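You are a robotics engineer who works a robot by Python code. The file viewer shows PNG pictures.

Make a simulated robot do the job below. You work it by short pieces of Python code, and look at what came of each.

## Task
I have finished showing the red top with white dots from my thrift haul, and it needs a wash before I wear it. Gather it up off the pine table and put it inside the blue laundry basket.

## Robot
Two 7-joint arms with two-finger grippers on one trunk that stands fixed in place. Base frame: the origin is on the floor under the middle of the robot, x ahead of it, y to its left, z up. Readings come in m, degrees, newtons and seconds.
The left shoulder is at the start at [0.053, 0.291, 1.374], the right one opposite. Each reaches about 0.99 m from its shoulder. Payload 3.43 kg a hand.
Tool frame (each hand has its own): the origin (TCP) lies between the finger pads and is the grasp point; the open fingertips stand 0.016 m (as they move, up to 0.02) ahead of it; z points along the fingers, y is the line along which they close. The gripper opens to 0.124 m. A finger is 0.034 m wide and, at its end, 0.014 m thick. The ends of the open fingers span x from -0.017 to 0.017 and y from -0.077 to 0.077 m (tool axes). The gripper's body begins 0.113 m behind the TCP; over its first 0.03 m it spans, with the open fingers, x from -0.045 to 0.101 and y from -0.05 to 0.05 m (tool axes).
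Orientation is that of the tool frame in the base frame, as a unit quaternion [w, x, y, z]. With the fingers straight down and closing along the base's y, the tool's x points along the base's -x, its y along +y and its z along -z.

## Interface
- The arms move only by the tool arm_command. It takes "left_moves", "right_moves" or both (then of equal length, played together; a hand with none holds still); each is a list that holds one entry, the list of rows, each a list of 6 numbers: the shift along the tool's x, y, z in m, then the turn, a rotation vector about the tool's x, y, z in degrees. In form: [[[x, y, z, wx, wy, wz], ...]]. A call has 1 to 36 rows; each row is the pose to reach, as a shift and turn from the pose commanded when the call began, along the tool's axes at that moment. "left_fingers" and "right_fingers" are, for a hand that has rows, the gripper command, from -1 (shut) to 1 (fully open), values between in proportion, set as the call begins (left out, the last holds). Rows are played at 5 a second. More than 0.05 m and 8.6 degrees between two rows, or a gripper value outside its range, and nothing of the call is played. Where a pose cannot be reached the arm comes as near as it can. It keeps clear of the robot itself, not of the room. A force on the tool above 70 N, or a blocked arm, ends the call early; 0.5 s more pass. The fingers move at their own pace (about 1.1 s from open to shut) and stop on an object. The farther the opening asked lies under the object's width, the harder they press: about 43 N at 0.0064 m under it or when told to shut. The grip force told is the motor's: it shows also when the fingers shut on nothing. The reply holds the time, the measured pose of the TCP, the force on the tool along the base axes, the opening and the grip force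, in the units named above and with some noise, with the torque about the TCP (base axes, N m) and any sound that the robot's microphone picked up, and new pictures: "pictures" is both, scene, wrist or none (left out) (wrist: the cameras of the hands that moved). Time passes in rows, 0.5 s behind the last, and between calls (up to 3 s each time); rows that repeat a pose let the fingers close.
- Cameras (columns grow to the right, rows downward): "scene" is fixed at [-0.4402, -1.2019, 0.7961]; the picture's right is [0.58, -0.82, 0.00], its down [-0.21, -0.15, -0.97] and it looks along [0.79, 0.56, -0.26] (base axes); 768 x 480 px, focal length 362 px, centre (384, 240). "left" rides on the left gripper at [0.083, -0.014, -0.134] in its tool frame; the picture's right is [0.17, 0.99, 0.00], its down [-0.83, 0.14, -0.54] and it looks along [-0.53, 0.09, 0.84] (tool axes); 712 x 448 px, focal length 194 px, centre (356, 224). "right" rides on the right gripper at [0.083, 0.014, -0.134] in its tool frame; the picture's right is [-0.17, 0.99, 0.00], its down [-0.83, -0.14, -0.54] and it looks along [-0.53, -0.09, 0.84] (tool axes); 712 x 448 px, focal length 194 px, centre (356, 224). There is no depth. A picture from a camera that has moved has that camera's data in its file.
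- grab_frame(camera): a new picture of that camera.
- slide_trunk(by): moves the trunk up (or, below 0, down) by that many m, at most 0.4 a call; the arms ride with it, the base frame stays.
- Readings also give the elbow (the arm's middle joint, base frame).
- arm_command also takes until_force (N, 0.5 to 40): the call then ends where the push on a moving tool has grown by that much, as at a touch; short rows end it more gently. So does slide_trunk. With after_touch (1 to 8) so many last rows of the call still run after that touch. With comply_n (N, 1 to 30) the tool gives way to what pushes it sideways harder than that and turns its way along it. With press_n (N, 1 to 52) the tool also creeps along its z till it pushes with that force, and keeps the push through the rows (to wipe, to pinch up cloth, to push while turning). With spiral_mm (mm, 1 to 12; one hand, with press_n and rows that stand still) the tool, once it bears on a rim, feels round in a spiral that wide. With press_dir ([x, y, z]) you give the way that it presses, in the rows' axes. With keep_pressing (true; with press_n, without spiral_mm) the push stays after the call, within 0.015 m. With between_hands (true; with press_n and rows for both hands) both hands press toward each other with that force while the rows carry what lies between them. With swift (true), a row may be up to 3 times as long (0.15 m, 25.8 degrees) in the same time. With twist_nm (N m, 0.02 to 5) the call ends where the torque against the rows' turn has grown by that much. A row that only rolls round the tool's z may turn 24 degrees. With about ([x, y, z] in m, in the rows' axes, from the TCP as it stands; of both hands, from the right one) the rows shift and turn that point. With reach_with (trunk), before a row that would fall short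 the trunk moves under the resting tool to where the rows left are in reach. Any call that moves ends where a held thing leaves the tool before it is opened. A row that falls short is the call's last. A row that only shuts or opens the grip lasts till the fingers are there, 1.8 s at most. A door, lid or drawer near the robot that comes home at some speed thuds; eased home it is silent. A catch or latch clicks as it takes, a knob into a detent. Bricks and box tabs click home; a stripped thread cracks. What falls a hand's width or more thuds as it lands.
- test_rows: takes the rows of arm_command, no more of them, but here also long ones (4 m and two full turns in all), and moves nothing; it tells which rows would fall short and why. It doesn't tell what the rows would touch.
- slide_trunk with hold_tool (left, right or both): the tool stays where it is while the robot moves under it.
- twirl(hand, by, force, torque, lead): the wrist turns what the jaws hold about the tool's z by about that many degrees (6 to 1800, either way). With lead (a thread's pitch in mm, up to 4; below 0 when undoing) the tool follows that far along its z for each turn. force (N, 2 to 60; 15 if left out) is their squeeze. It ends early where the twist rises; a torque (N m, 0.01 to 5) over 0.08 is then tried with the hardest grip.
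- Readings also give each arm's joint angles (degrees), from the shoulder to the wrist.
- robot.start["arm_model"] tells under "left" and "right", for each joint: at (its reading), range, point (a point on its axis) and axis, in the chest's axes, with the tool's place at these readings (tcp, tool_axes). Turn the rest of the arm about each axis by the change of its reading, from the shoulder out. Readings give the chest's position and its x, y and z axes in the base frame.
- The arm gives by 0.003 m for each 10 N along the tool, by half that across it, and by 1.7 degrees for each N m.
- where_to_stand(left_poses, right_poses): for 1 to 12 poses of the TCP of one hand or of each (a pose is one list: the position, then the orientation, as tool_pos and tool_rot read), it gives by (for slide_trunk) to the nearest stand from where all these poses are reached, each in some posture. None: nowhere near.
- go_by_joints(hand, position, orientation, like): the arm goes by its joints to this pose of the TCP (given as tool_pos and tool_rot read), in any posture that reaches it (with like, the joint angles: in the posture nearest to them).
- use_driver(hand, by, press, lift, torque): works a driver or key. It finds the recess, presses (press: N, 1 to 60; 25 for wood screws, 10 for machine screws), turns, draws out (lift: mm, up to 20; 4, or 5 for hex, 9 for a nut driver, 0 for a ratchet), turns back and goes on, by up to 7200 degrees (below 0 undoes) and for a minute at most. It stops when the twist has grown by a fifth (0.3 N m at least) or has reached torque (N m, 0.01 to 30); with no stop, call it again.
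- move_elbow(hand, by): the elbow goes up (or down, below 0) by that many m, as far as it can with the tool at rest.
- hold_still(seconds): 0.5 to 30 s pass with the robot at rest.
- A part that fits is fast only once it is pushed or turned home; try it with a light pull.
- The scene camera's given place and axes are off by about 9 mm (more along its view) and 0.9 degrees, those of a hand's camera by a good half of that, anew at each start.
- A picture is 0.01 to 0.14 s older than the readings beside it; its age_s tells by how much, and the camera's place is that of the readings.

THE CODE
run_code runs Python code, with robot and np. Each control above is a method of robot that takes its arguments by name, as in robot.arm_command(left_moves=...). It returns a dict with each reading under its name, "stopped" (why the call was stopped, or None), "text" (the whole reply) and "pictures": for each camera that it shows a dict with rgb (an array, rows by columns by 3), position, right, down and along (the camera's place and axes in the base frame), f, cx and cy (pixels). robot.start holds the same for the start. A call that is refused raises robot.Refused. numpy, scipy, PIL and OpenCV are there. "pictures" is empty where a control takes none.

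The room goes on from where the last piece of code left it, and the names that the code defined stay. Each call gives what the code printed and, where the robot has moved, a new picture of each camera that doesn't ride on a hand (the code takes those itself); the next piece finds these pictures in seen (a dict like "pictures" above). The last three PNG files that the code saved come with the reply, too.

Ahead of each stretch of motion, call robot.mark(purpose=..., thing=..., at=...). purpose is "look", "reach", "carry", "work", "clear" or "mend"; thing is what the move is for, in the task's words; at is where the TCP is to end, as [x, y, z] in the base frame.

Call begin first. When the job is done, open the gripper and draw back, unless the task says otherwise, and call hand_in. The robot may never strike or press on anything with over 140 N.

Request:
begin()

```text
The code runs in /workdir/runs/start0.
time: 0.0
left_tool_pos: [0.426, -0.0823, 0.9221]
left_tool_rot: [0.0, 0.0, 1.0, 0.0]
left_force: [-0.2, 1.2, 0.2]
left_wrist_torque: [0.0, -0.03, -0.04]
left_grip_width: 0.1241
left_gripper_force: 0.1
left_joint angles: [109.2, -13.7, -114.2, 83.3, -66.0, 2.2, -172.5]
left_elbow: [0.4218, 0.1709, 1.3588]
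right_tool_pos: [0.3493, -0.5389, 1.0414]
right_tool_rot: [0.0, 0.0, 1.0, 0.0]
right_force: [-0.6, -0.8, 0.1]
right_wrist_torque: [0.0, -0.02, 0.0]
right_grip_width: 0.124
right_gripper_force: 0.0
right_joint angles: [0.9, 109.7, 0.1, 123.9, -63.5, 4.9, 128.4]
right_elbow: [0.1244, -0.6555, 1.4847]
trunk travel left (down, up): [-0.522, 0.068]
chest position: [0.0334, -0.0006, 1.3808]
chest axes: [[0.9411, 0.0, -0.3381], [0.0, 1.0, 0.0], [0.3381, 0.0, 0.9411]]
at 0 s; pictures: scene
```

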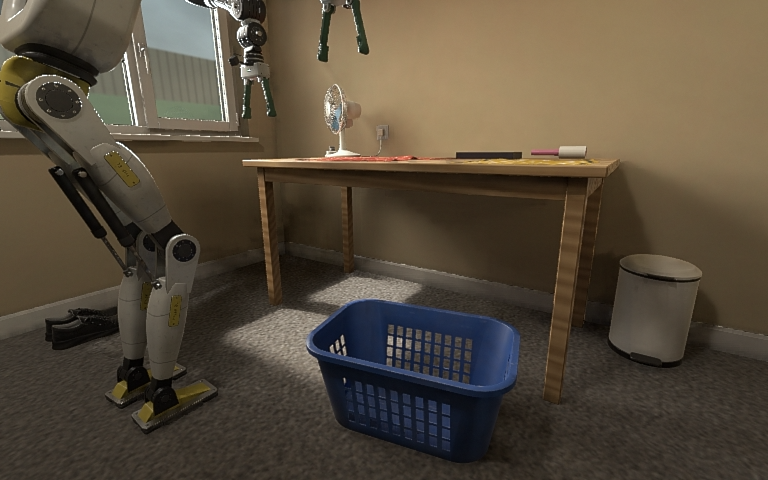

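```python
from PIL import Image
print(robot.start.keys())
P={}
for c in ['left','right','scene']:
    r=robot.grab_frame(camera=c)
    p=r['pictures'][c]; P[c]=p
    print({k:v for k,v in p.items() if k!='rgb'})
    im=Image.fromarray(p['rgb']); im=im.resize((im.width*2,im.height*2),Image.LANCZOS); im.save(c+'.png')
print(robot.start['arm_model'])
```

```text
dict_keys(['stopped', 'text', 'time', 'left_tool_pos', 'left_tool_rot', 'left_force', 'left_wrist_torque', 'left_grip_width', 'left_gripper_force', 'left_joint angles', 'left_elbow', 'right_tool_pos', 'right_tool_rot', 'right_force', 'right_wrist_torque', 'right_grip_width', 'right_gripper_force', 'right_joint angles', 'right_elbow', 'trunk travel left (down, up)', 'chest position', 'chest axes', 'pictures', 'arm_model'])
{'position': array([ 0.3436, -0.096 ,  1.0561]), 'right': array([-1.660e-01,  9.862e-01, -6.000e-04]), 'down': array([0.8306, 0.1401, 0.5389]), 'along': array([ 0.5316,  0.0889, -0.8424]), 'f': 194.1, 'cx': 356.0, 'cy': 224.0, 'age_s': 0.037}
{'position': array([ 0.2653, -0.5253,  1.1757]), 'right': array([0.1662, 0.986 , 0.0015]), 'down': array([ 0.8298, -0.1408,  0.54  ]), 'along': array([ 0.5326, -0.0885, -0.8417]), 'f': 194.1, 'cx': 356.0, 'cy': 224.0, 'age_s': 0.048}
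{'position': array([-0.4402, -1.2019,  0.7961]), 'right': array([ 0.5761, -0.8174,  0.    ]), 'down': array([-0.2089, -0.1472, -0.9668]), 'along': array([ 0.7902,  0.557 , -0.2556]), 'f': 361.8, 'cx': 384.0, 'cy': 240.0, 'age_s': 0.031}
{'left': {'at': [109.23, -13.66, -114.18, 83.29, -66.04, 2.21, -172.46], 'range': [[-66.0, 170.0], [-23.0, 147.0], [-147.0, 147.0], [2.0, 144.0], [-84.0, 84.0], [-115.0, 115.0], [-172.0, 172.0]], 'point': [[0.02, 0.216, 0.0], [0.02, 0.291, 0.0], [0.1259, 0.2637, 0.0369], [0.3708, 0.1716, 0.1085], [0.4111, -0.0822, 0.0057], [0.4411, -0.0826, -0.0688], [0.4597, -0.0826, -0.1205]], 'axis': [[0.0, -1.0, 0.0], [-0.3294, 0.0, 0.9442], [-0.9175, 0.2362, -0.3201], [0.3918, 0.398, -0.8295], [-0.9192, 0.1311, -0.3713], [0.1234, 0.9914, 0.0444], [-0.3381, 0.0, 0.9411]], 'slides': [False, False, False, False, False, False, False], 'tcp': [0.524, -0.0826, -0.2993], 'tool_axes': [[-0.9411, -0.0001, -0.3381], [-0.0001, 1.0, 0.0], [0.3381, 0.0, -0.9411]]}, 'right': {'at': [0.91, 109.71, 0.09, 123.9, -63.46, 4.89, 128.39], 'range': [[-66.0, 170.0], [-23.0, 147.0], [-147.0, 147.0], [2.0, 144.0], [-84.0, 84.0], [-115.0, 115.0], [-172.0, 172.0]], 'point': [[0.02, -0.2161, 0.0], [0.02, -0.291, 0.0], [0.0194, -0.3996, 0.0389], [0.05, -0.6532, 0.1303], [0.2968, -0.5338, 0.0919], [0.3279, -0.5392, 0.0181], [0.3465, -0.5392, -0.0337]], 'axis': [[0.0, -1.0, 0.0], [-0.9999, 0.0, -0.0159], [-0.0054, -0.9414, 0.3372], [-0.0166, 0.3373, 0.9413], [0.5531, -0.7811, 0.2897], [0.7377, 0.6208, 0.2653], [0.3384, -0.0001, -0.941]], 'slides': [False, False, False, False, False, False, False], 'tcp': [0.4108, -0.5392, -0.2125], 'tool_axes': [[-0.941, 0.0002, -0.3384], [0.0002, 1.0, 0.0], [0.3384, -0.0001, -0.941]]}}
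at 0 s; pictures: left.png, right.png, scene.png
```

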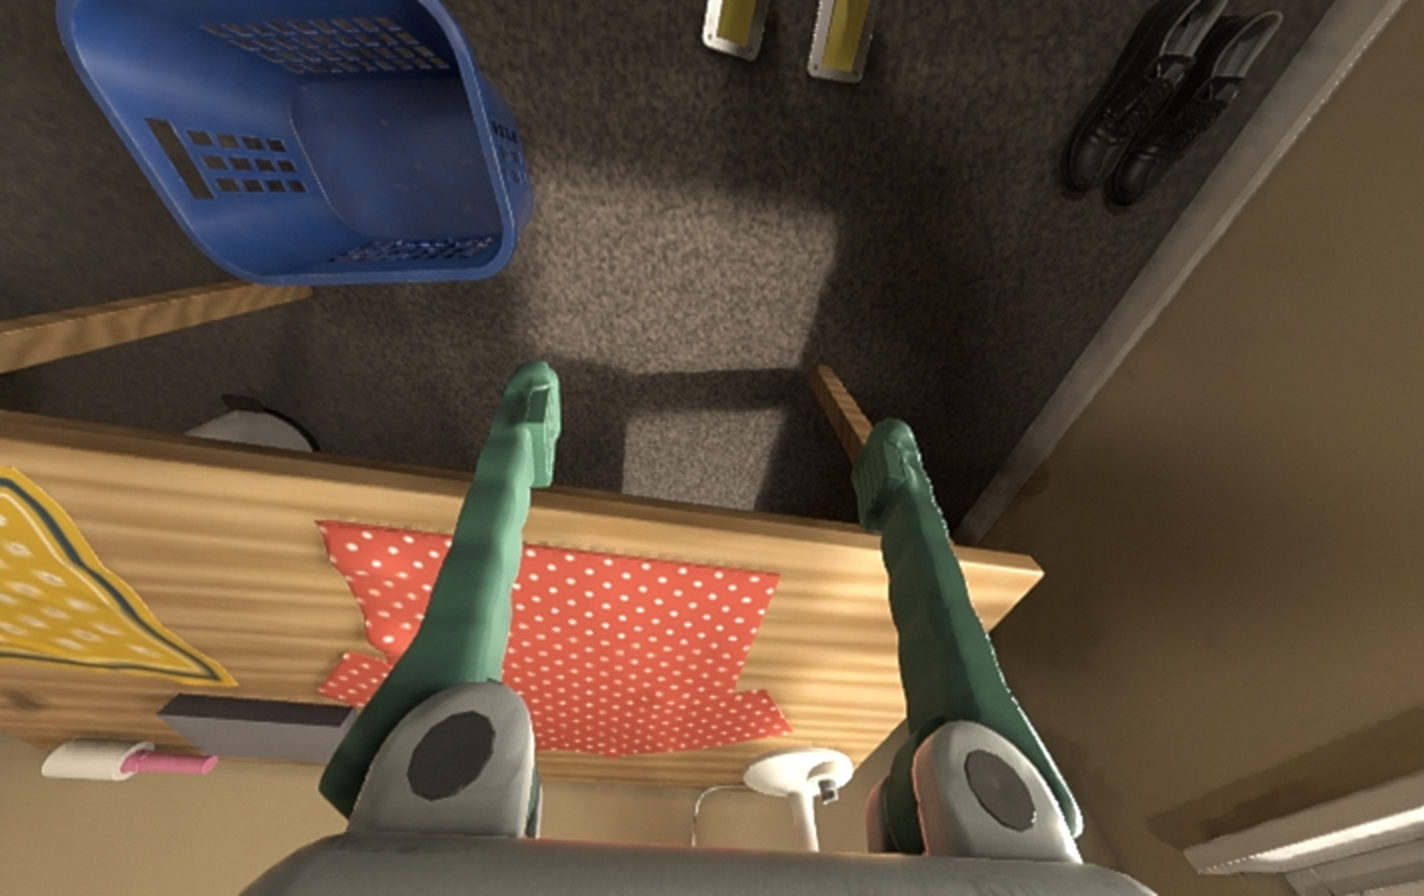

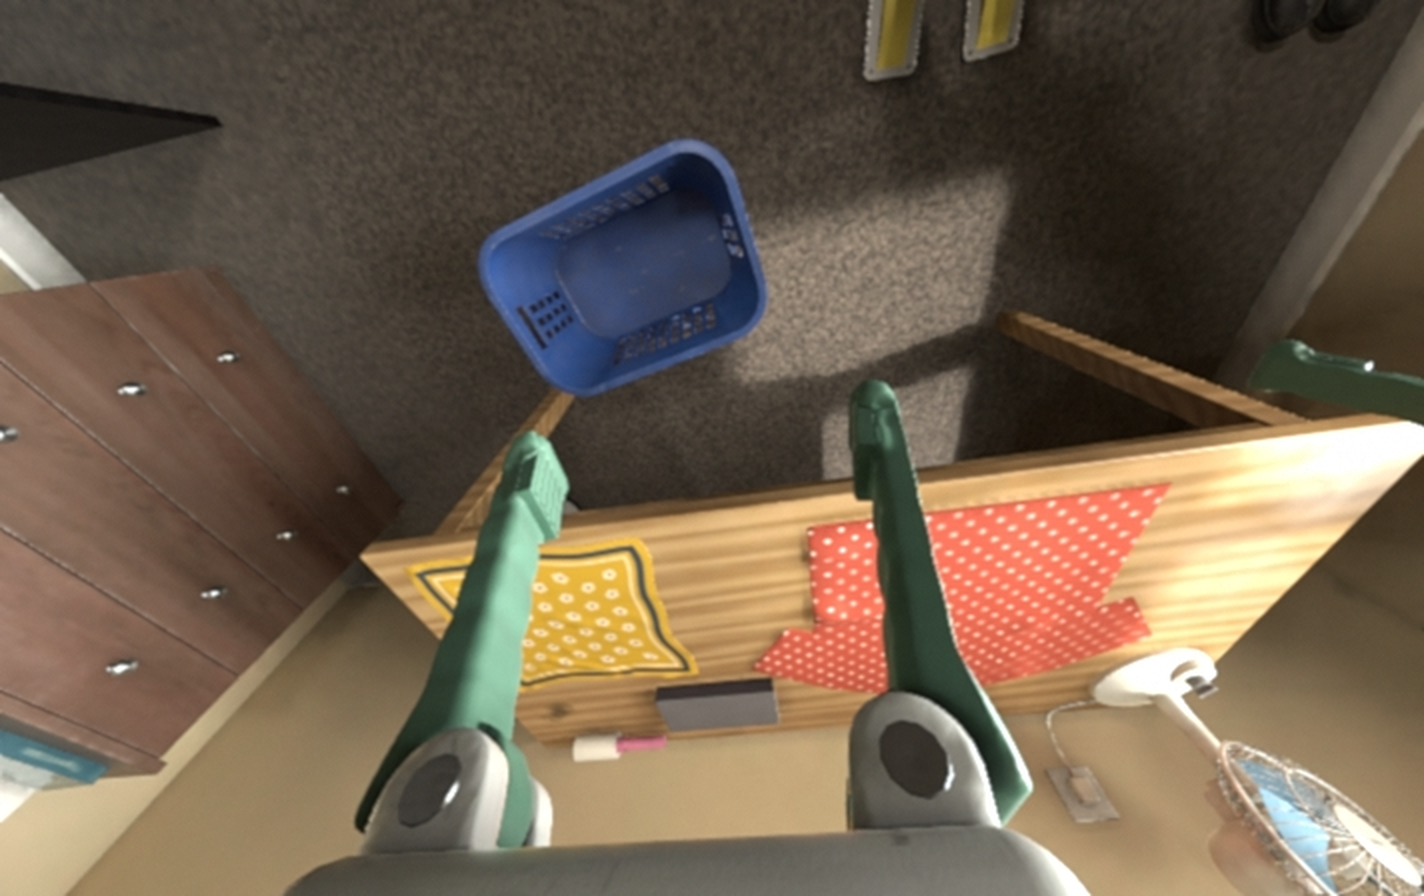

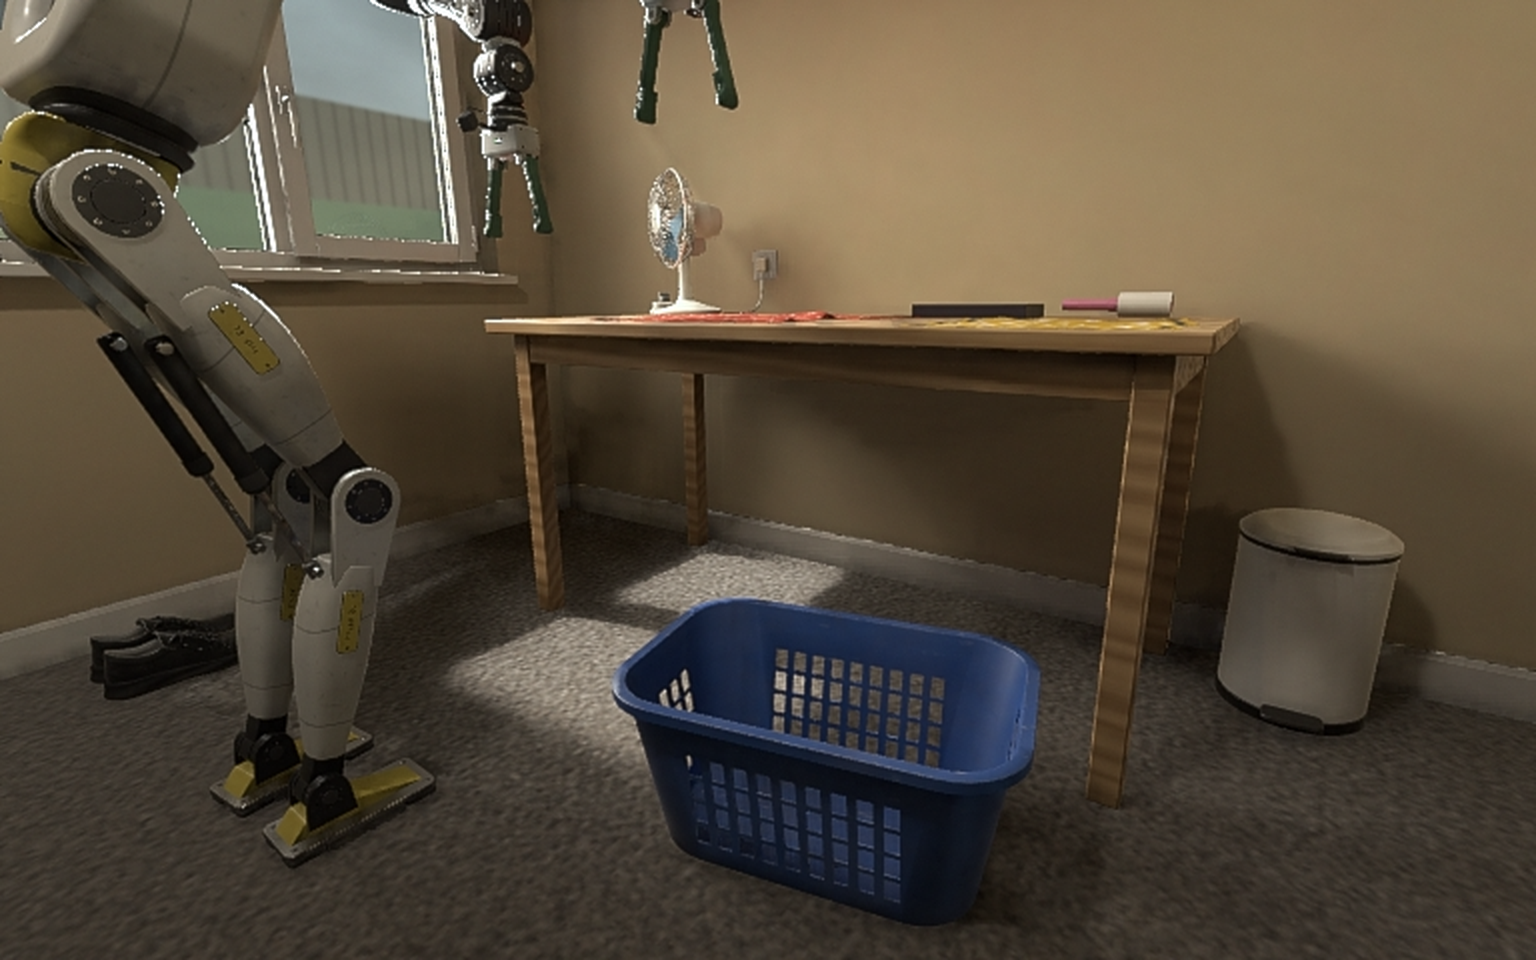

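```python
def ray(p,u,v,s=2):
    u=u/s; v=v/s
    d=np.array(p['along'])+np.array(p['right'])*(u-p['cx'])/p['f']+np.array(p['down'])*(v-p['cy'])/p['f']
    return np.array(p['position']),d/np.linalg.norm(d)
def tri(*rays):
    A=np.zeros((3,3));b=np.zeros(3)
    for o,d in rays:
        M=np.eye(3)-np.outer(d,d);A+=M;b+=M@o
    x=np.linalg.solve(A,b)
    return x.round(4),[round(float(np.linalg.norm(np.cross(x-o,d))),4) for o,d in rays]
def onz(p,u,v,z,s=2):
    o,d=ray(p,u,v,s); return (o+d*(z-o[2])/d[2]).round(4)
def proj(p,X,s=2):
    d=np.array(X)-p['position']; z=d@p['along']
    return np.array([p['cx']+p['f']*(d@p['right'])/z,p['cy']+p['f']*(d@p['down'])/z])*s
L,R_,S=P['left'],P['right'],P['scene']
pairs={'hemR':((316,521),(808,529)),'hemL':((779,574),(1171,484)),'slL1':((790,731),(1151,633)),'slL2':((766,690),(1134,599)),'slR1':((318,690),(753,667)),'slR2':((344,653),(783,631)),'scarf':((237,685),(697,673)),'box':((160,713),(657,702))}
for k,(a,b) in pairs.items(): print(k,tri(ray(L,*a),ray(R_,*b)))
print('tabL',tri(ray(L,1043,573),ray(S,485,320)))
print('tabR',tri(ray(R_,362,555),ray(S,1215,334)))
for z in (0.24,0.27,0.3):
    print(z)
    print([onz(R_,*q,z) for q in [(690,141),(480,262),(575,395),(765,300)]])
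    print([onz(S,*q,z) for q in [(615,690),(1000,785),(1035,660),(725,600)]])
```

```text
hemR (array([ 0.6891, -0.4537,  0.7599]), [0.0017, 0.0017])
hemL (array([0.6947, 0.0423, 0.7537]), [0.0008, 0.0008])
slL1 (array([1.0573, 0.1555, 0.7638]), [0.0015, 0.0015])
slL2 (array([0.9511, 0.0896, 0.7574]), [0.0011, 0.0011])
slR1 (array([ 1.0498, -0.5744,  0.7624]), [0.0003, 0.0003])
slR2 (array([ 0.9438, -0.5071,  0.759 ]), [0.0005, 0.0005])
scarf (array([ 1.056 , -0.6886,  0.7613]), [0.0007, 0.0007])
box (array([ 1.09  , -0.7766,  0.7919]), [0.0007, 0.0007])
tabL (array([0.6573, 0.4001, 0.722 ]), [0.0173, 0.0173])
tabR (array([ 0.6332, -1.133 ,  0.7493]), [0.0093, 0.0093])
0.24
[array([ 0.1672, -0.5497,  0.24  ]), array([ 0.2956, -1.0438,  0.24  ]), array([ 0.6337, -0.9515,  0.24  ]), array([ 0.4788, -0.4361,  0.24  ])]
[array([ 0.1901, -0.4893,  0.24  ]), array([ 0.3035, -1.0066,  0.24  ]), array([ 0.6256, -0.9567,  0.24  ]), array([ 0.5242, -0.4249,  0.24  ])]
0.27
[array([ 0.1703, -0.5489,  0.27  ]), array([ 0.2946, -1.0272,  0.27  ]), array([ 0.6219, -0.9379,  0.27  ]), array([ 0.4719, -0.439 ,  0.27  ])]
[array([ 0.1561, -0.5277,  0.27  ]), array([ 0.2634, -1.0171,  0.27  ]), array([ 0.5681, -0.9699,  0.27  ]), array([ 0.4722, -0.4668,  0.27  ])]
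0.3
[array([ 0.1735, -0.5481,  0.3   ]), array([ 0.2937, -1.0106,  0.3   ]), array([ 0.6101, -0.9242,  0.3   ]), array([ 0.4651, -0.4419,  0.3   ])]
[array([ 0.1221, -0.5661,  0.3   ]), array([ 0.2233, -1.0277,  0.3   ]), array([ 0.5106, -0.9831,  0.3   ]), array([ 0.4202, -0.5087,  0.3   ])]
at 0 s; pictures: none, as the robot has not moved
```

```python
import cv2
def ortho(p,z,xr,yr,res=0.002):
    xs=np.arange(xr[1],xr[0],-res); ys=np.arange(yr[1],yr[0],-res)
    X,Y=np.meshgrid(xs,ys,indexing='ij')
    D=np.stack([X,Y,np.full_like(X,z)],-1)-p['position']
    zz=D@p['along']; u=p['cx']+p['f']*(D@p['right'])/zz-.5; v=p['cy']+p['f']*(D@p['down'])/zz-.5
    u[zz<=0]=-10
    im=cv2.remap(np.ascontiguousarray(p['rgb']),u.astype('f4'),v.astype('f4'),cv2.INTER_CUBIC)
    for x in np.arange(np.ceil(xr[0]*10)/10,xr[1],0.1):
        r=int((xr[1]-x)/res); cv2.line(im,(0,r),(im.shape[1],r),(0,255,255),1); cv2.putText(im,'%.1f'%x,(0,r-2),0,0.4,(255,255,255),1)
    for y in np.arange(np.ceil(yr[0]*10)/10,yr[1],0.1):
        c=int((yr[1]-y)/res); cv2.line(im,(c,0),(c,im.shape[0]),(0,255,255),1); cv2.putText(im,'%.1f'%y,(c+2,12),0,0.4,(255,255,255),1)
    return im
Image.fromarray(np.vstack([ortho(L,0.757,(0.55,1.5),(-1.2,0.5)),ortho(R_,0.757,(0.55,1.5),(-1.2,0.5))])).save('o1.png')
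Image.fromarray(np.hstack([ortho(L,0.26,(0.,0.8),(-1.2,-.3)),ortho(R_,0.26,(0.,0.8),(-1.2,-.3)),ortho(S,0.26,(0.,0.8),(-1.2,-.3))])).save('o2.png')
```

```text
at 0 s; pictures: o1.png, o2.png
```

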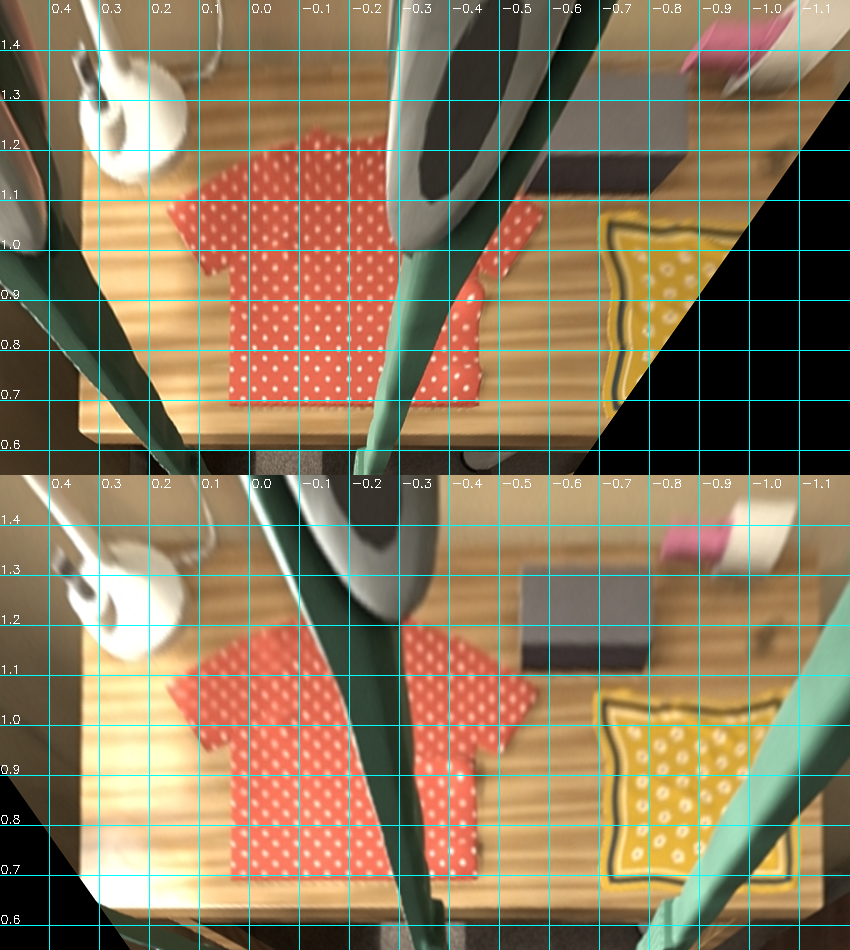

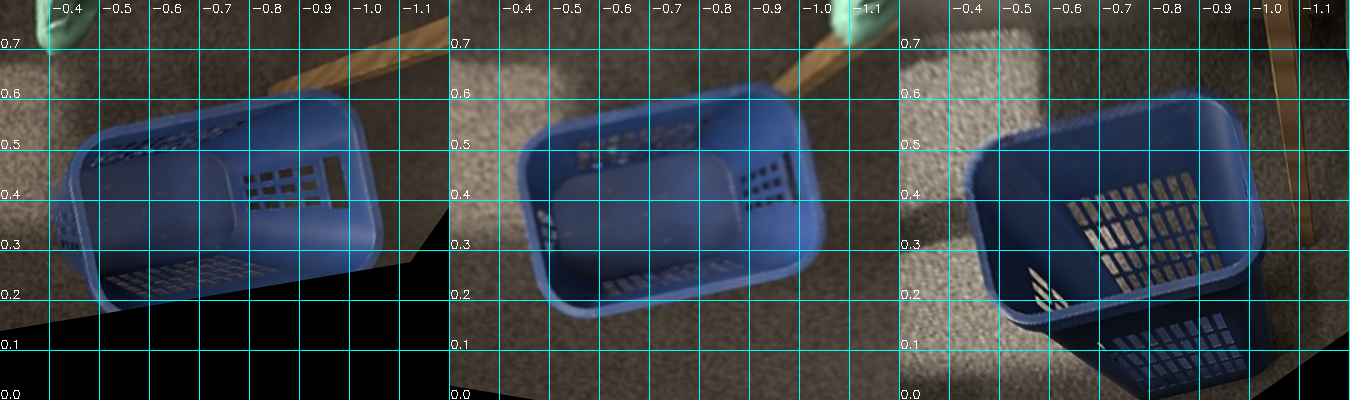

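```python
from scipy.spatial.transform import Rotation as Rot
def q2R(q): return Rot.from_quat([q[1],q[2],q[3],q[0]])
def R2q(R): 
    q=R.as_quat(); return [float(q[3]),float(q[0]),float(q[1]),float(q[2])]
Rdown=q2R([0,0,1,0])
def ori(yaw=0,tilt=0):
    # tilt: fingers lean forward (+x)
    return Rot.from_euler('y',-tilt,degrees=True)*Rot.from_euler('z',yaw,degrees=True)*Rdown
for x in (0.8,0.85,0.9,0.95):
  for tilt in (0,15,30):
    for yaw in (0,):
        r=robot.where_to_stand(right_poses=[[x,-0.21,0.765]+R2q(ori(yaw,tilt))])
        print(x,tilt,yaw,r['text'])
for z in (0.2,0.3,0.4,0.5):
    r=robot.where_to_stand(right_poses=[[0.39,-0.74,z]+R2q(ori(0,0))]); print(z,r['text'])
```

```text
0.8 0 0 by: -0.4
0.8 15 0 by: -0.4
0.8 30 0 by: -0.3
0.85 0 0 by: -0.4
0.85 15 0 by: -0.5
0.85 30 0 by: -0.4
0.9 0 0 by: None
0.9 15 0 by: -0.4
0.9 30 0 by: -0.5
0.95 0 0 by: None
0.95 15 0 by: None
0.95 30 0 by: -0.5
0.2 by: -0.5
0.3 by: -0.5
0.4 by: -0.4
0.5 by: -0.4
at 0 s; pictures: scene
```

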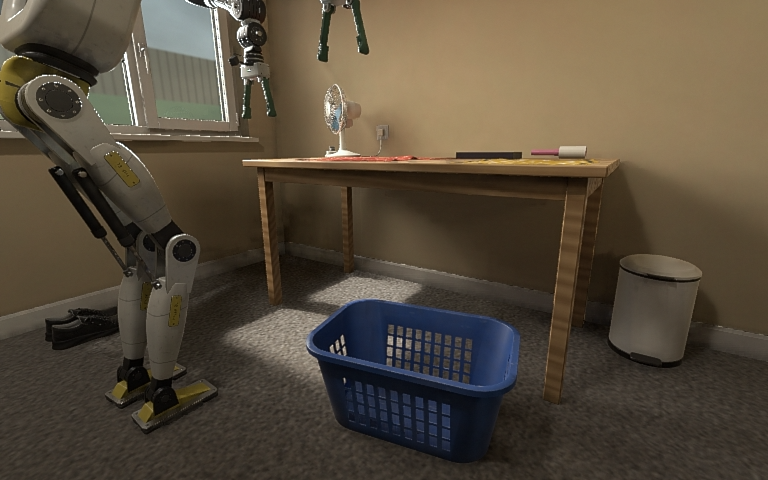

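```python
from scipy.spatial.transform import Slerp
from scipy.interpolate import CubicSpline, PchipInterpolator
cur={'p':np.array(robot.start['right_tool_pos']),'R':q2R(robot.start['right_tool_rot'])}
def rows_of(poses,p0=None,R0=None):
    p0=cur['p'] if p0 is None else p0; R0=cur['R'] if R0 is None else R0
    return [[float(a) for a in np.r_[R0.inv().apply(np.array(p)-p0),(R0.inv()*R).as_rotvec(degrees=True)]] for p,R in poses]
def line(p1,R1,n,p0=None,R0=None,ease=True):
    p0=cur['p'] if p0 is None else np.array(p0); R0=cur['R'] if R0 is None else R0
    sl=Slerp([0,1],Rot.concatenate([R0,R1])); out=[]
    for i in range(1,n+1):
        t=i/n
        if ease: t=0.5*t+0.5*(t*t*(3-2*t))
        out.append((p0+(np.array(p1)-p0)*t,sl(min(t,1))))
    return out
for tgt,R in [([0.86,-0.21,0.83],ori(0,0)),([0.88,-0.21,0.83],ori(0,10)),([0.9,-0.21,0.83],ori(0,20))]:
    r=robot.test_rows(right_moves=[rows_of(line(tgt,R,20))]); print(r['text']); print()
for x in (0.86,0.88,0.9,0.92):
  for tilt in (0,10,20):
    r=robot.where_to_stand(right_poses=[[x,-0.21,0.76]+R2q(ori(0,tilt)),[x-0.02,-0.21,0.83]+R2q(ori(0,tilt)),[0.7,-0.3,1.15]+R2q(ori(0,30))]); print(x,tilt,r['text'])
```

```text
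right hand would fall short: row 11, 12, 13, 14, 15, 16, 17, 18, 19, 20 (row 11: joint 1, 2 at its end (1 is at the shoulder); short by 0.027 m and 0.0 degrees; the last pose is in reach with the trunk moved by -0.3 m; with reach_with the robot looks for a place from which the rows are in reach)

right hand would fall short: row 11, 12, 13, 14, 15, 16, 17, 18, 19, 20 (row 11: joint 1, 2 at its end (1 is at the shoulder); short by 0.012 m and 0.0 degrees; the last pose is in reach with the trunk moved by -0.25 m; with reach_with the robot looks for a place from which the rows are in reach)

right hand would fall short: row 12, 13, 14, 15, 16, 17, 18, 19, 20 (row 12: joint 1, 2 at its end (1 is at the shoulder); short by 0.04 m and 1.0 degrees; the last pose is in reach with the trunk moved by -0.2 m; with reach_with the robot looks for a place from which the rows are in reach)

0.86 0 by: None
0.86 10 by: None
0.86 20 by: None
0.88 0 by: None
0.88 10 by: None
0.88 20 by: None
0.9 0 by: None
0.9 10 by: None
0.9 20 by: None
0.92 0 by: None
0.92 10 by: None
0.92 20 by: None
at 0 s; pictures: scene
```

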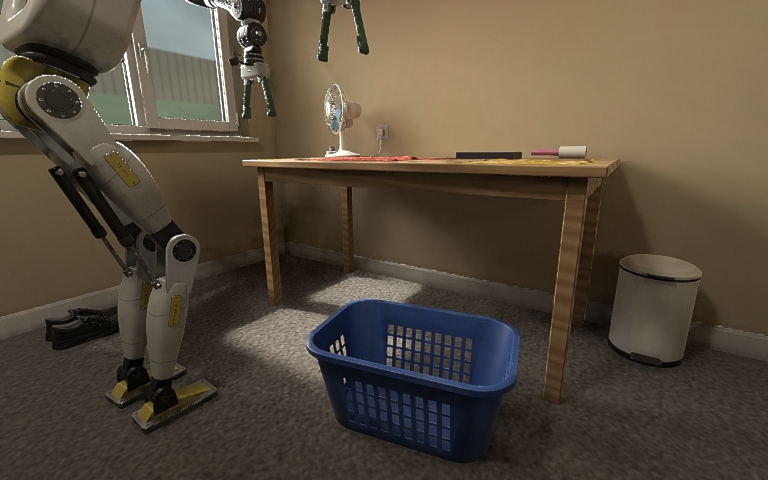

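```python
from scipy.optimize import least_squares
AM=robot.start['arm_model']
def fk(q,hand='right',chest=None):
    m=AM[hand]; R=np.eye(3); t=np.zeros(3); pts=[]
    for i in range(7):
        a=np.array(m['axis'][i]); a=a/np.linalg.norm(a); p=np.array(m['point'][i])
        pts.append(R@p+t)
        Ri=Rot.from_rotvec(a*np.radians(q[i]-m['at'][i])).as_matrix()
        t=t+R@(p-Ri@p); R=R@Ri
    tcp=R@np.array(m['tcp'])+t; TA=R@np.array(m['tool_axes']).T
    cp,ca=chest
    C=np.array(ca).T
    return C@tcp+cp,C@TA,[C@p+cp for p in pts]
ch0=(np.array(robot.start['chest position']),np.array(robot.start['chest axes']))
q0=np.array(robot.start['right_joint angles'])
print(fk(q0,'right',ch0))
```

```text
(array([ 0.34794995, -0.5398461 ,  1.04187604]), array([[-9.99988055e-01,  4.23122746e-04, -3.47754851e-04],
       [ 4.34987942e-04,  9.99999915e-01, -2.10774975e-04],
       [ 3.47683147e-04, -1.78600800e-04, -9.99988112e-01]]), [array([ 0.052222, -0.2167  ,  1.374038]), array([ 0.052222, -0.2916  ,  1.374038]), array([ 0.06480973, -0.40020679,  1.41082952]), array([ 0.12451032, -0.65382076,  1.48645288]), array([ 0.34378962, -0.5343989 ,  1.36689131]), array([ 0.3480613 , -0.53981896,  1.28692217]), array([ 0.34801564, -0.53982505,  1.23188455])])
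at 0 s; pictures: none, as the robot has not moved
```

```python
rng=np.array(AM['right']['range'])
def ik(p,R,chest,qi,w=0.0,hand='right'):
    Rm=R.as_matrix()
    def f(q):
        t,A,_=fk(q,hand,chest)
        return np.r_[(t-p)*10,Rot.from_matrix(Rm.T@A).as_rotvec()*2,w*np.radians(q-qi)]
    s=least_squares(f,np.clip(qi,rng[:,0]+2.1,rng[:,1]-2.1),bounds=(rng[:,0]+2,rng[:,1]-2),max_nfev=60)
    t,A,pts=fk(s.x,hand,chest)
    return s.x,np.linalg.norm(t-p),np.degrees(np.linalg.norm(Rot.from_matrix(Rm.T@A).as_rotvec())),pts[3]
np.set_printoptions(precision=3,suppress=True,linewidth=160)
rs=np.random.RandomState(0)
def postures(p,R,chest,n=14):
    out=[]
    for i in range(n):
        q,e,a,el=ik(np.array(p),R,chest,rs.uniform(rng[:,0],rng[:,1]))
        if e<0.002 and a<0.5: out.append((q,el))
    for q,el in sorted(out,key=lambda t:t[0][0]): print(q.round(0),el.round(2))
for p,R in [([0.62,-0.36,0.95],ori(0,5)),([0.62,-0.36,0.95],ori(45,5)),([0.7,-0.32,0.92],ori(0,10))]:
    print(p); postures(p,R,ch0)
```

```text
[0.62, -0.36, 0.95]
[  50.    6.    2.   87.   11. -113.  -14.] [ 0.27 -0.33  1.06]
[  50.    1.   11.   87.  -10. -113.   -2.] [ 0.27 -0.31  1.06]
[  50.    0.   13.   87.  -13. -113.    1.] [ 0.28 -0.3   1.06]
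[  50.    0.   13.   87.  -14. -113.    1.] [ 0.28 -0.3   1.06]
[ 96.  39. -83.  76. -81. -13. 124.] [ 0.36 -0.51  1.3 ]
[ 116.  -21.  122.   81.   59.    6. -152.] [ 0.42 -0.18  1.4 ]
[ 117.  -21.  124.   82.   58.    6. -152.] [ 0.42 -0.18  1.4 ]
[0.62, -0.36, 0.95]
[-64. 144.  58.  81. -59.   6.  92.] [ 0.38 -0.5   1.39]
[  50.    3.    7.   88.    0. -113.  -52.] [ 0.27 -0.32  1.06]
[  50.    6.    1.   87.   14. -113.  -61.] [ 0.27 -0.33  1.06]
[ 95.  39. -82.  75. -81. -13.  79.] [ 0.36 -0.51  1.3 ]
[ 97.  39. -86.  76. -79. -11.  80.] [ 0.36 -0.51  1.31]
[116. -21. 122.  81.  59.   6. 163.] [ 0.42 -0.18  1.4 ]
[122. -17. 134.  83.  49.  11. 157.] [ 0.42 -0.2   1.43]
[124. -15. 139.  84.  44.  13. 155.] [ 0.42 -0.21  1.44]
[124. -15. 140.  84.  43.  13. 154.] [ 0.42 -0.21  1.45]
[126. -13. 144.  85.  39.  15. 152.] [ 0.42 -0.22  1.45]
[0.7, -0.32, 0.92]
[ 69.   9.   4.  50. -82. -86.  73.] [ 0.36 -0.35  1.15]
[ 83.  24. -51.  50. -82. -39. 101.] [ 0.38 -0.42  1.23]
[ 86.  25. -61.  51. -80. -31. 105.] [ 0.39 -0.43  1.24]
[ 87.  26. -64.  52. -79. -28. 107.] [ 0.39 -0.43  1.25]
[ 89.  26. -70.  53. -77. -24. 109.] [ 0.39 -0.43  1.26]
[ 108.   25. -116.   61.  -57.    4.  130.] [ 0.41 -0.43  1.35]
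at 0 s; pictures: none, as the robot has not moved
```

```python
qL=np.array(robot.start['left_joint angles'])
tL,_,pL=fk(qL,'left',ch0)
def dense(pts): 
    return np.vstack([np.linspace(a,b,12) for a,b in zip(pts[:-1],pts[1:])])
DL=dense(pL[1:]+[tL])
pA=np.array([0.835,-0.215,1.13]); RA=ori(0,20)
for seed in ([80,5,0,40,0,-86,0],[80,12,-10,40,-30,-86,30],[80,15,-20,40,-60,-80,60]):
    q,e,a,el=ik(pA,RA,ch0,np.array(seed,float),w=0.002)
    print(q.round(1),e,a,el)
    for t in np.linspace(0,1,9):
        tt,A,pts=fk(q0+(q-q0)*t,'right',ch0)
        D=dense(pts[2:]+[tt]); dmin=np.min(np.linalg.norm(D[:,None]-DL[None],axis=2))
        u=(pA-cur['p']); u/=np.linalg.norm(u)
        print('  ',tt,A[:,2],'dev %.3f'%np.linalg.norm(np.cross(tt-cur['p'],u)),'dL %.2f'%dmin)
```

```text
[ 85.8  -5.   -5.   47.5   2.6 -93.7   4.5] 5.47281762199741e-08 1.1687186030329037e-05 [ 0.415 -0.255  1.248]
   [ 0.348 -0.54   1.042] [-0. -0. -1.] dev 0.001 dL 0.46
   [ 0.486 -0.569  1.063] [ 0.436  0.038 -0.899] dev 0.102 dL 0.49
   [ 0.591 -0.621  1.103] [ 0.722 -0.051 -0.69 ] dev 0.206 dL 0.50
   [ 0.662 -0.673  1.125] [ 0.828 -0.212 -0.52 ] dev 0.291 dL 0.48
   [ 0.715 -0.694  1.116] [ 0.804 -0.354 -0.478] dev 0.335 dL 0.46
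   [ 0.767 -0.658  1.088] [ 0.723 -0.4   -0.564] dev 0.331 dL 0.43
   [ 0.817 -0.556  1.068] [ 0.624 -0.324 -0.711] dev 0.275 dL 0.37
   [ 0.848 -0.399  1.08 ] [ 0.503 -0.165 -0.848] dev 0.164 dL 0.27
   [ 0.835 -0.215  1.13 ] [ 0.342 -0.    -0.94 ] dev 0.000 dL 0.17
[ 91.1  -1.4  -1.9  38.  -42.  -89.1  44.2] 6.028996572509779e-06 0.0011253863249880759 [ 0.427 -0.281  1.281]
   [ 0.348 -0.54   1.042] [-0. -0. -1.] dev 0.001 dL 0.46
   [ 0.468 -0.59   1.062] [ 0.37  -0.008 -0.929] dev 0.109 dL 0.51
   [ 0.556 -0.648  1.084] [ 0.604 -0.088 -0.792] dev 0.207 dL 0.50
   [ 0.62  -0.689  1.086] [ 0.698 -0.187 -0.691] dev 0.276 dL 0.49
   [ 0.679 -0.69   1.066] [ 0.698 -0.245 -0.673] dev 0.309 dL 0.46
   [ 0.742 -0.635  1.043] [ 0.65  -0.228 -0.725] dev 0.301 dL 0.43
   [ 0.802 -0.525  1.039] [ 0.573 -0.145 -0.806] dev 0.247 dL 0.37
   [ 0.839 -0.376  1.069] [ 0.468 -0.046 -0.882] dev 0.145 dL 0.29
   [ 0.835 -0.215  1.13 ] [ 0.342 -0.    -0.94 ] dev 0.000 dL 0.20
[102.7   1.9 -19.   18.5 -61.2 -69.8  66.9] 8.122806553196326e-06 0.0009084664909300845 [ 0.438 -0.294  1.357]
   [ 0.348 -0.54   1.042] [-0. -0. -1.] dev 0.001 dL 0.46
   [ 0.453 -0.607  1.055] [ 0.312 -0.012 -0.95 ] dev 0.114 dL 0.51
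   [ 0.527 -0.667  1.056] [ 0.5   -0.063 -0.864] dev 0.206 dL 0.50
   [ 0.591 -0.695  1.036] [ 0.579 -0.1   -0.809] dev 0.265 dL 0.48
   [ 0.659 -0.672  1.005] [ 0.588 -0.091 -0.803] dev 0.290 dL 0.46
   [ 0.734 -0.596  0.989] [ 0.556 -0.036 -0.831] dev 0.277 dL 0.43
   [ 0.799 -0.478  1.005] [ 0.493  0.03  -0.869] dev 0.221 dL 0.37
   [ 0.837 -0.343  1.056] [ 0.413  0.057 -0.909] dev 0.124 dL 0.30
   [ 0.835 -0.215  1.13 ] [ 0.342 -0.    -0.94 ] dev 0.000 dL 0.24
at 0 s; pictures: none, as the robot has not moved
```

```python
def upd(r,show=True):
    cur['p']=np.array(r['right_tool_pos']); cur['R']=q2R(r['right_tool_rot']); cur['q']=np.array(r['right_joint angles']); cur['ch']=(np.array(r['chest position']),np.array(r['chest axes']))
    if show: print(r['text'])
    return r
def snap(c='right',name=None,s=2):
    p=robot.grab_frame(camera=c)['pictures'][c]; P[c]=p
    im=Image.fromarray(p['rgb']); im.resize((im.width*s,im.height*s),Image.LANCZOS).save((name or c)+'.png'); return p
q,e,a,el=ik(pA,RA,ch0,np.array([85,5,-8,42,-20,-90,22.]),w=0.002); print(q,e,a,el)
robot.mark(purpose='reach',thing='red top with white dots',at=[0.85,-0.21,0.77])
try:
    r=upd(robot.go_by_joints(hand='right',position=pA.tolist(),orientation=R2q(RA),like=[float(x) for x in q]))
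    snap()
except robot.Refused as ex: print('refused',ex)
```

```text
[ 86.99   -3.507  -1.819  45.439 -20.813 -92.951  24.596] 1.6978537108452015e-06 0.0002466759596660074 [ 0.419 -0.267  1.255]
time: 6.8
left_tool_pos: [0.4259, -0.0824, 0.922]
left_tool_rot: [0.0, 0.0, 1.0, 0.0]
left_force: [-0.5, 0.7, 0.5]
left_wrist_torque: [0.02, -0.02, -0.01]
left_grip_width: 0.1241
left_gripper_force: 0.1
left_joint angles: [109.3, -13.7, -114.2, 83.3, -66.1, 2.2, -172.4]
left_elbow: [0.4223, 0.1753, 1.3574]
right_tool_pos: [0.8344, -0.2144, 1.1307]
right_tool_rot: [0.176, 0.0, 0.984, -0.001]
right_force: [-0.1, -0.4, -0.5]
right_wrist_torque: [-0.04, -0.01, 0.01]
right_grip_width: 0.124
right_gripper_force: 0.0
right_joint angles: [86.6, -3.3, -1.7, 46.2, -22.8, -93.0, 26.2]
right_elbow: [0.4183, -0.2664, 1.2542]
trunk travel left (down, up): [-0.522, 0.068]
chest position: [0.0334, -0.0007, 1.3807]
chest axes: [[0.941, 0.0, -0.3384], [0.0, 1.0, 0.0001], [0.3384, -0.0001, 0.941]]
at 7 s; pictures: scene, right.png
```

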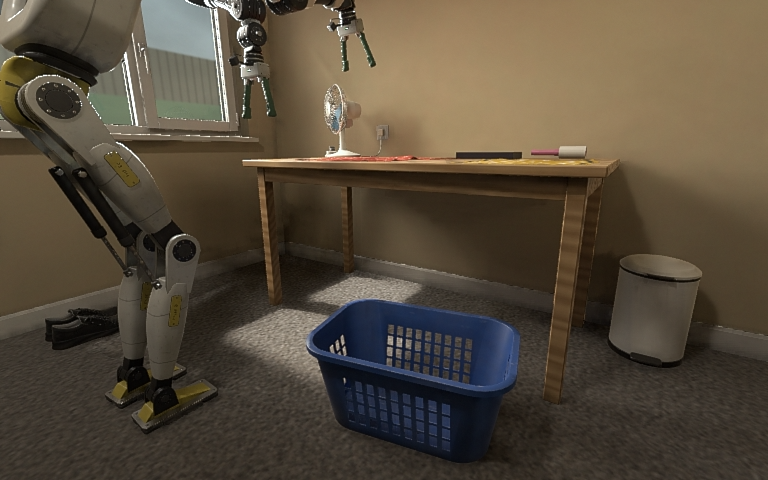

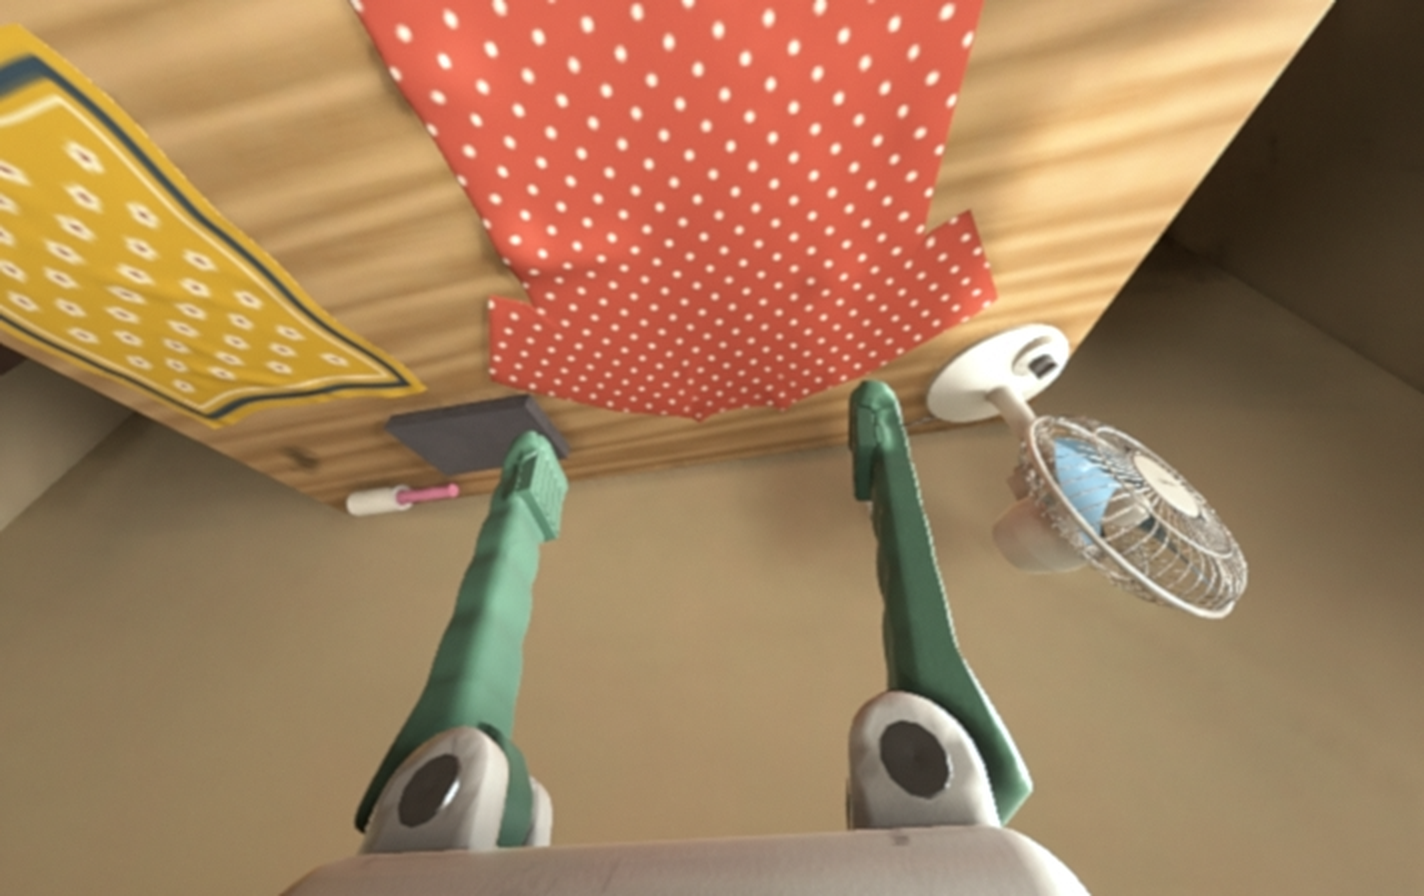

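```python
R2=P['right']
for k,b in {'slL1':(998,298),'slL2':(970,209),'slR1':(491,379),'slR2':(489,296),'scarf':(427,390)}.items():
    print(k,tri(ray(L,*pairs[k][0]),ray(R_,*pairs[k][1]),ray(R2,*b)))
r=upd(robot.slide_trunk(by=-0.29))
snap(); snap('left')
```

```text
slL1 (array([1.068, 0.163, 0.76 ]), [0.0032, 0.0033, 0.0036])
slL2 (array([0.944, 0.085, 0.761]), [0.0018, 0.0025, 0.0015])
slR1 (array([ 1.063, -0.578,  0.758]), [0.0042, 0.0041, 0.0041])
slR2 (array([ 0.943, -0.505,  0.758]), [0.0023, 0.0025, 0.0045])
scarf (array([ 1.068, -0.693,  0.756]), [0.0047, 0.0022, 0.0037])
time: 8.8
left_tool_pos: [0.3904, -0.0832, 0.8038]
left_tool_rot: [-0.059, 0.001, 0.998, -0.001]
left_force: [0.0, -0.5, 0.2]
left_wrist_torque: [0.0, 0.02, -0.04]
left_grip_width: 0.1241
left_gripper_force: 0.1
left_joint angles: [109.4, -13.3, -113.1, 83.6, -67.2, 1.3, -172.6]
left_elbow: [0.435, 0.1747, 1.231]
left hand out of reach, approached as far as the arm can: row 1 (row 1: the arm would meet the robot's body; short by 0.219 m and 0.0 degrees)
right_tool_pos: [0.8345, -0.2151, 1.0583]
right_tool_rot: [0.173, -0.001, 0.985, 0.002]
right_force: [-0.3, 0.6, -0.7]
right_wrist_torque: [-0.01, 0.01, -0.01]
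right_grip_width: 0.124
right_gripper_force: 0.1
right_joint angles: [90.1, -4.5, 0.6, 55.9, -22.7, -99.5, 25.1]
right_elbow: [0.4317, -0.263, 1.1479]
trunk travel left (down, up): [-0.451, 0.14]
chest position: [0.0585, -0.001, 1.3061]
chest axes: [[0.8879, 0.0, -0.46], [0.0, 1.0, 0.0], [0.46, 0.0, 0.8879]]
the left hand was carried 0.035 m aside
at 9 s; pictures: scene, right.png, left.png
```

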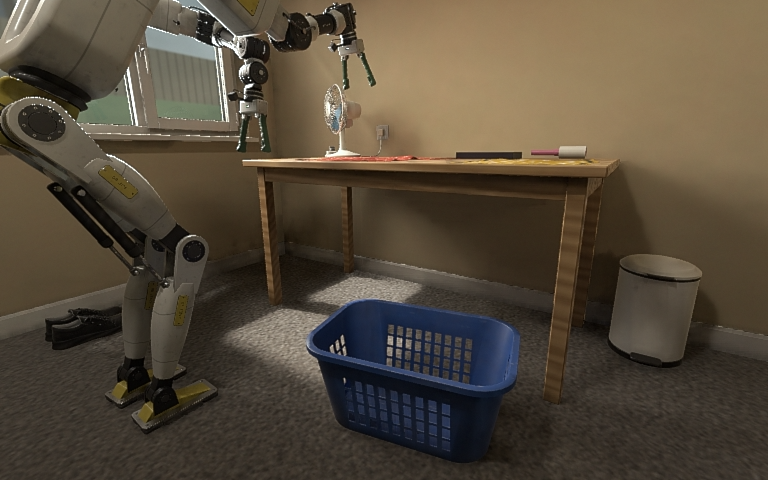

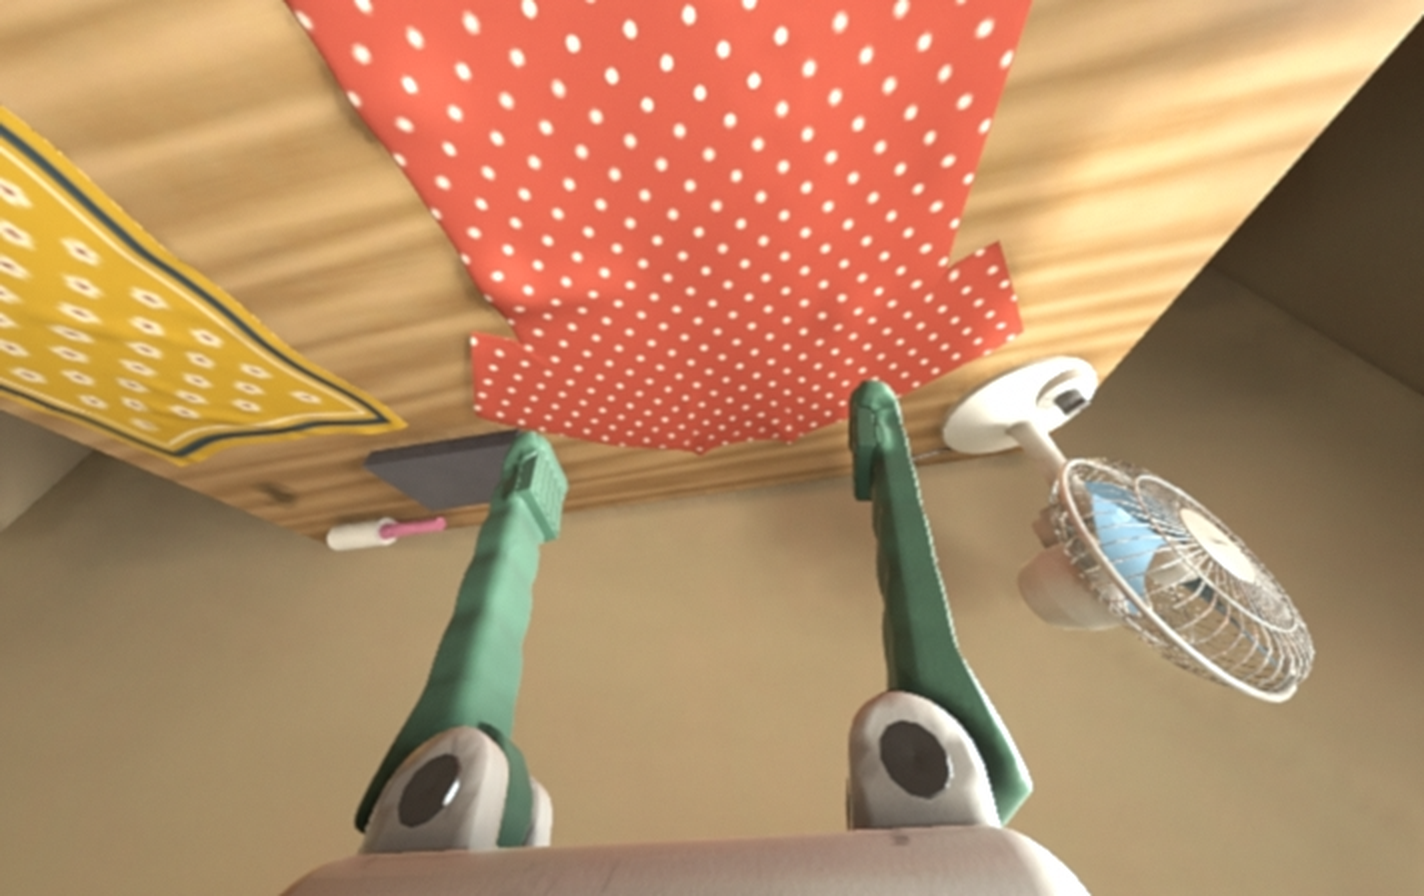

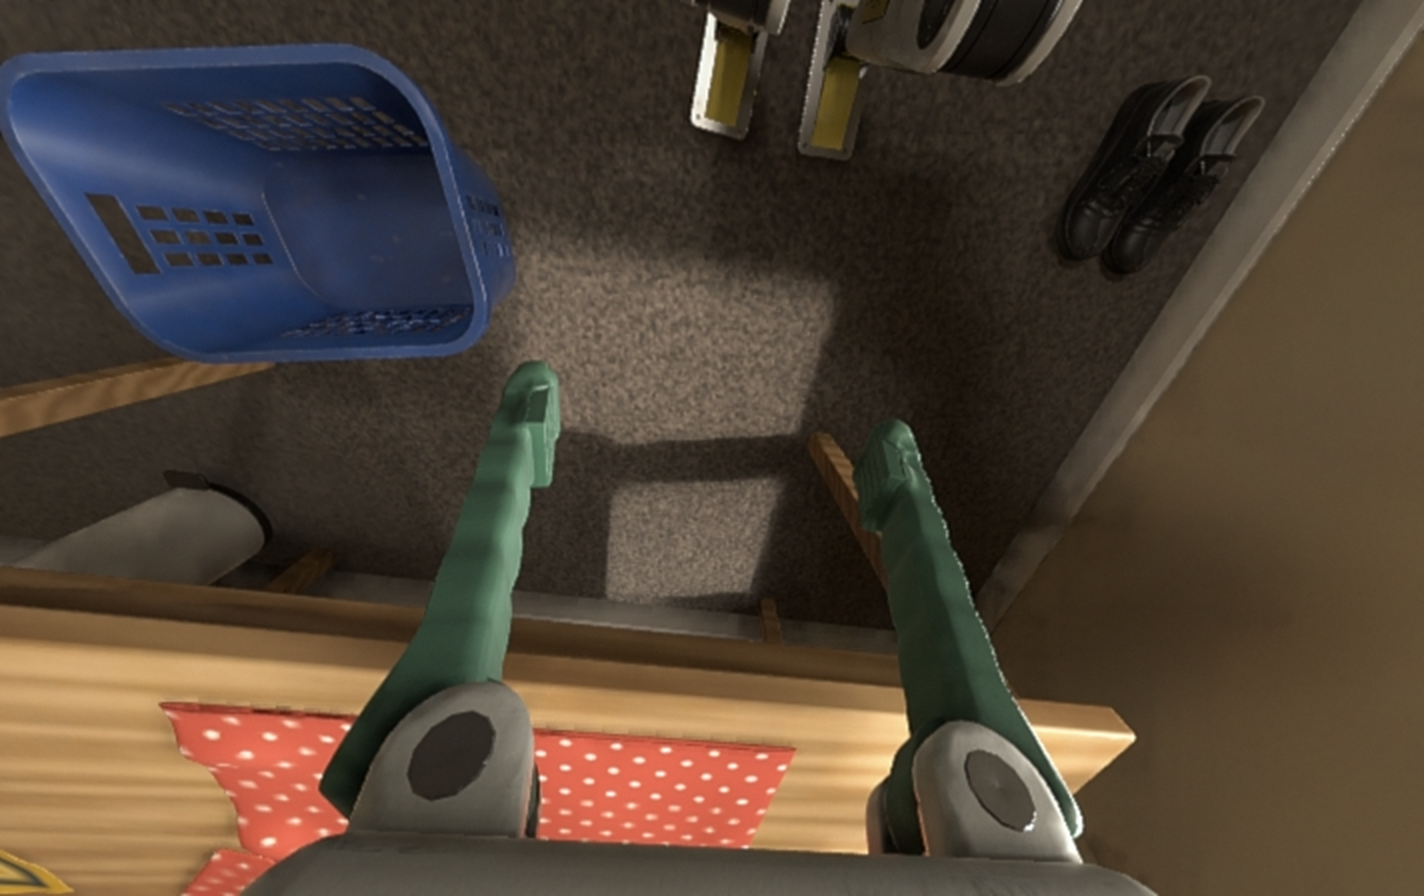

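```python
print('wall',onz(L,1330,0,0),onz(L,960,525,0))
pLc=np.array(r['left_tool_pos']); RLc=q2R(r['left_tool_rot'])
pLt=[0.43,0.2,0.85]
rowsL=rows_of(line(pLt,ori(0,0),8,pLc,RLc),pLc,RLc)
print(robot.test_rows(left_moves=[rowsL])['text'])
print(robot.test_rows(right_moves=[rows_of(line([0.85,-0.21,0.765],ori(0,3),10))])['text'])
```

```text
wall [-0.155  0.983  0.   ] [1.191 0.976 0.   ]
left hand would fall short: row 8 (row 8: joint 3, 7 at its end (1 is at the shoulder); short by 0.014 m and 0.0 degrees; the last pose is in reach with the trunk moved by -0.05 m; with reach_with the robot looks for a place from which the rows are in reach)
right hand would fall short: row 6, 7, 8, 9, 10 (row 6: the arm is stretched; short by 0.025 m and 2.0 degrees; the last pose is in reach with the trunk moved by -0.2 m; with reach_with the robot looks for a place from which the rows are in reach)
at 9 s; pictures: scene
```

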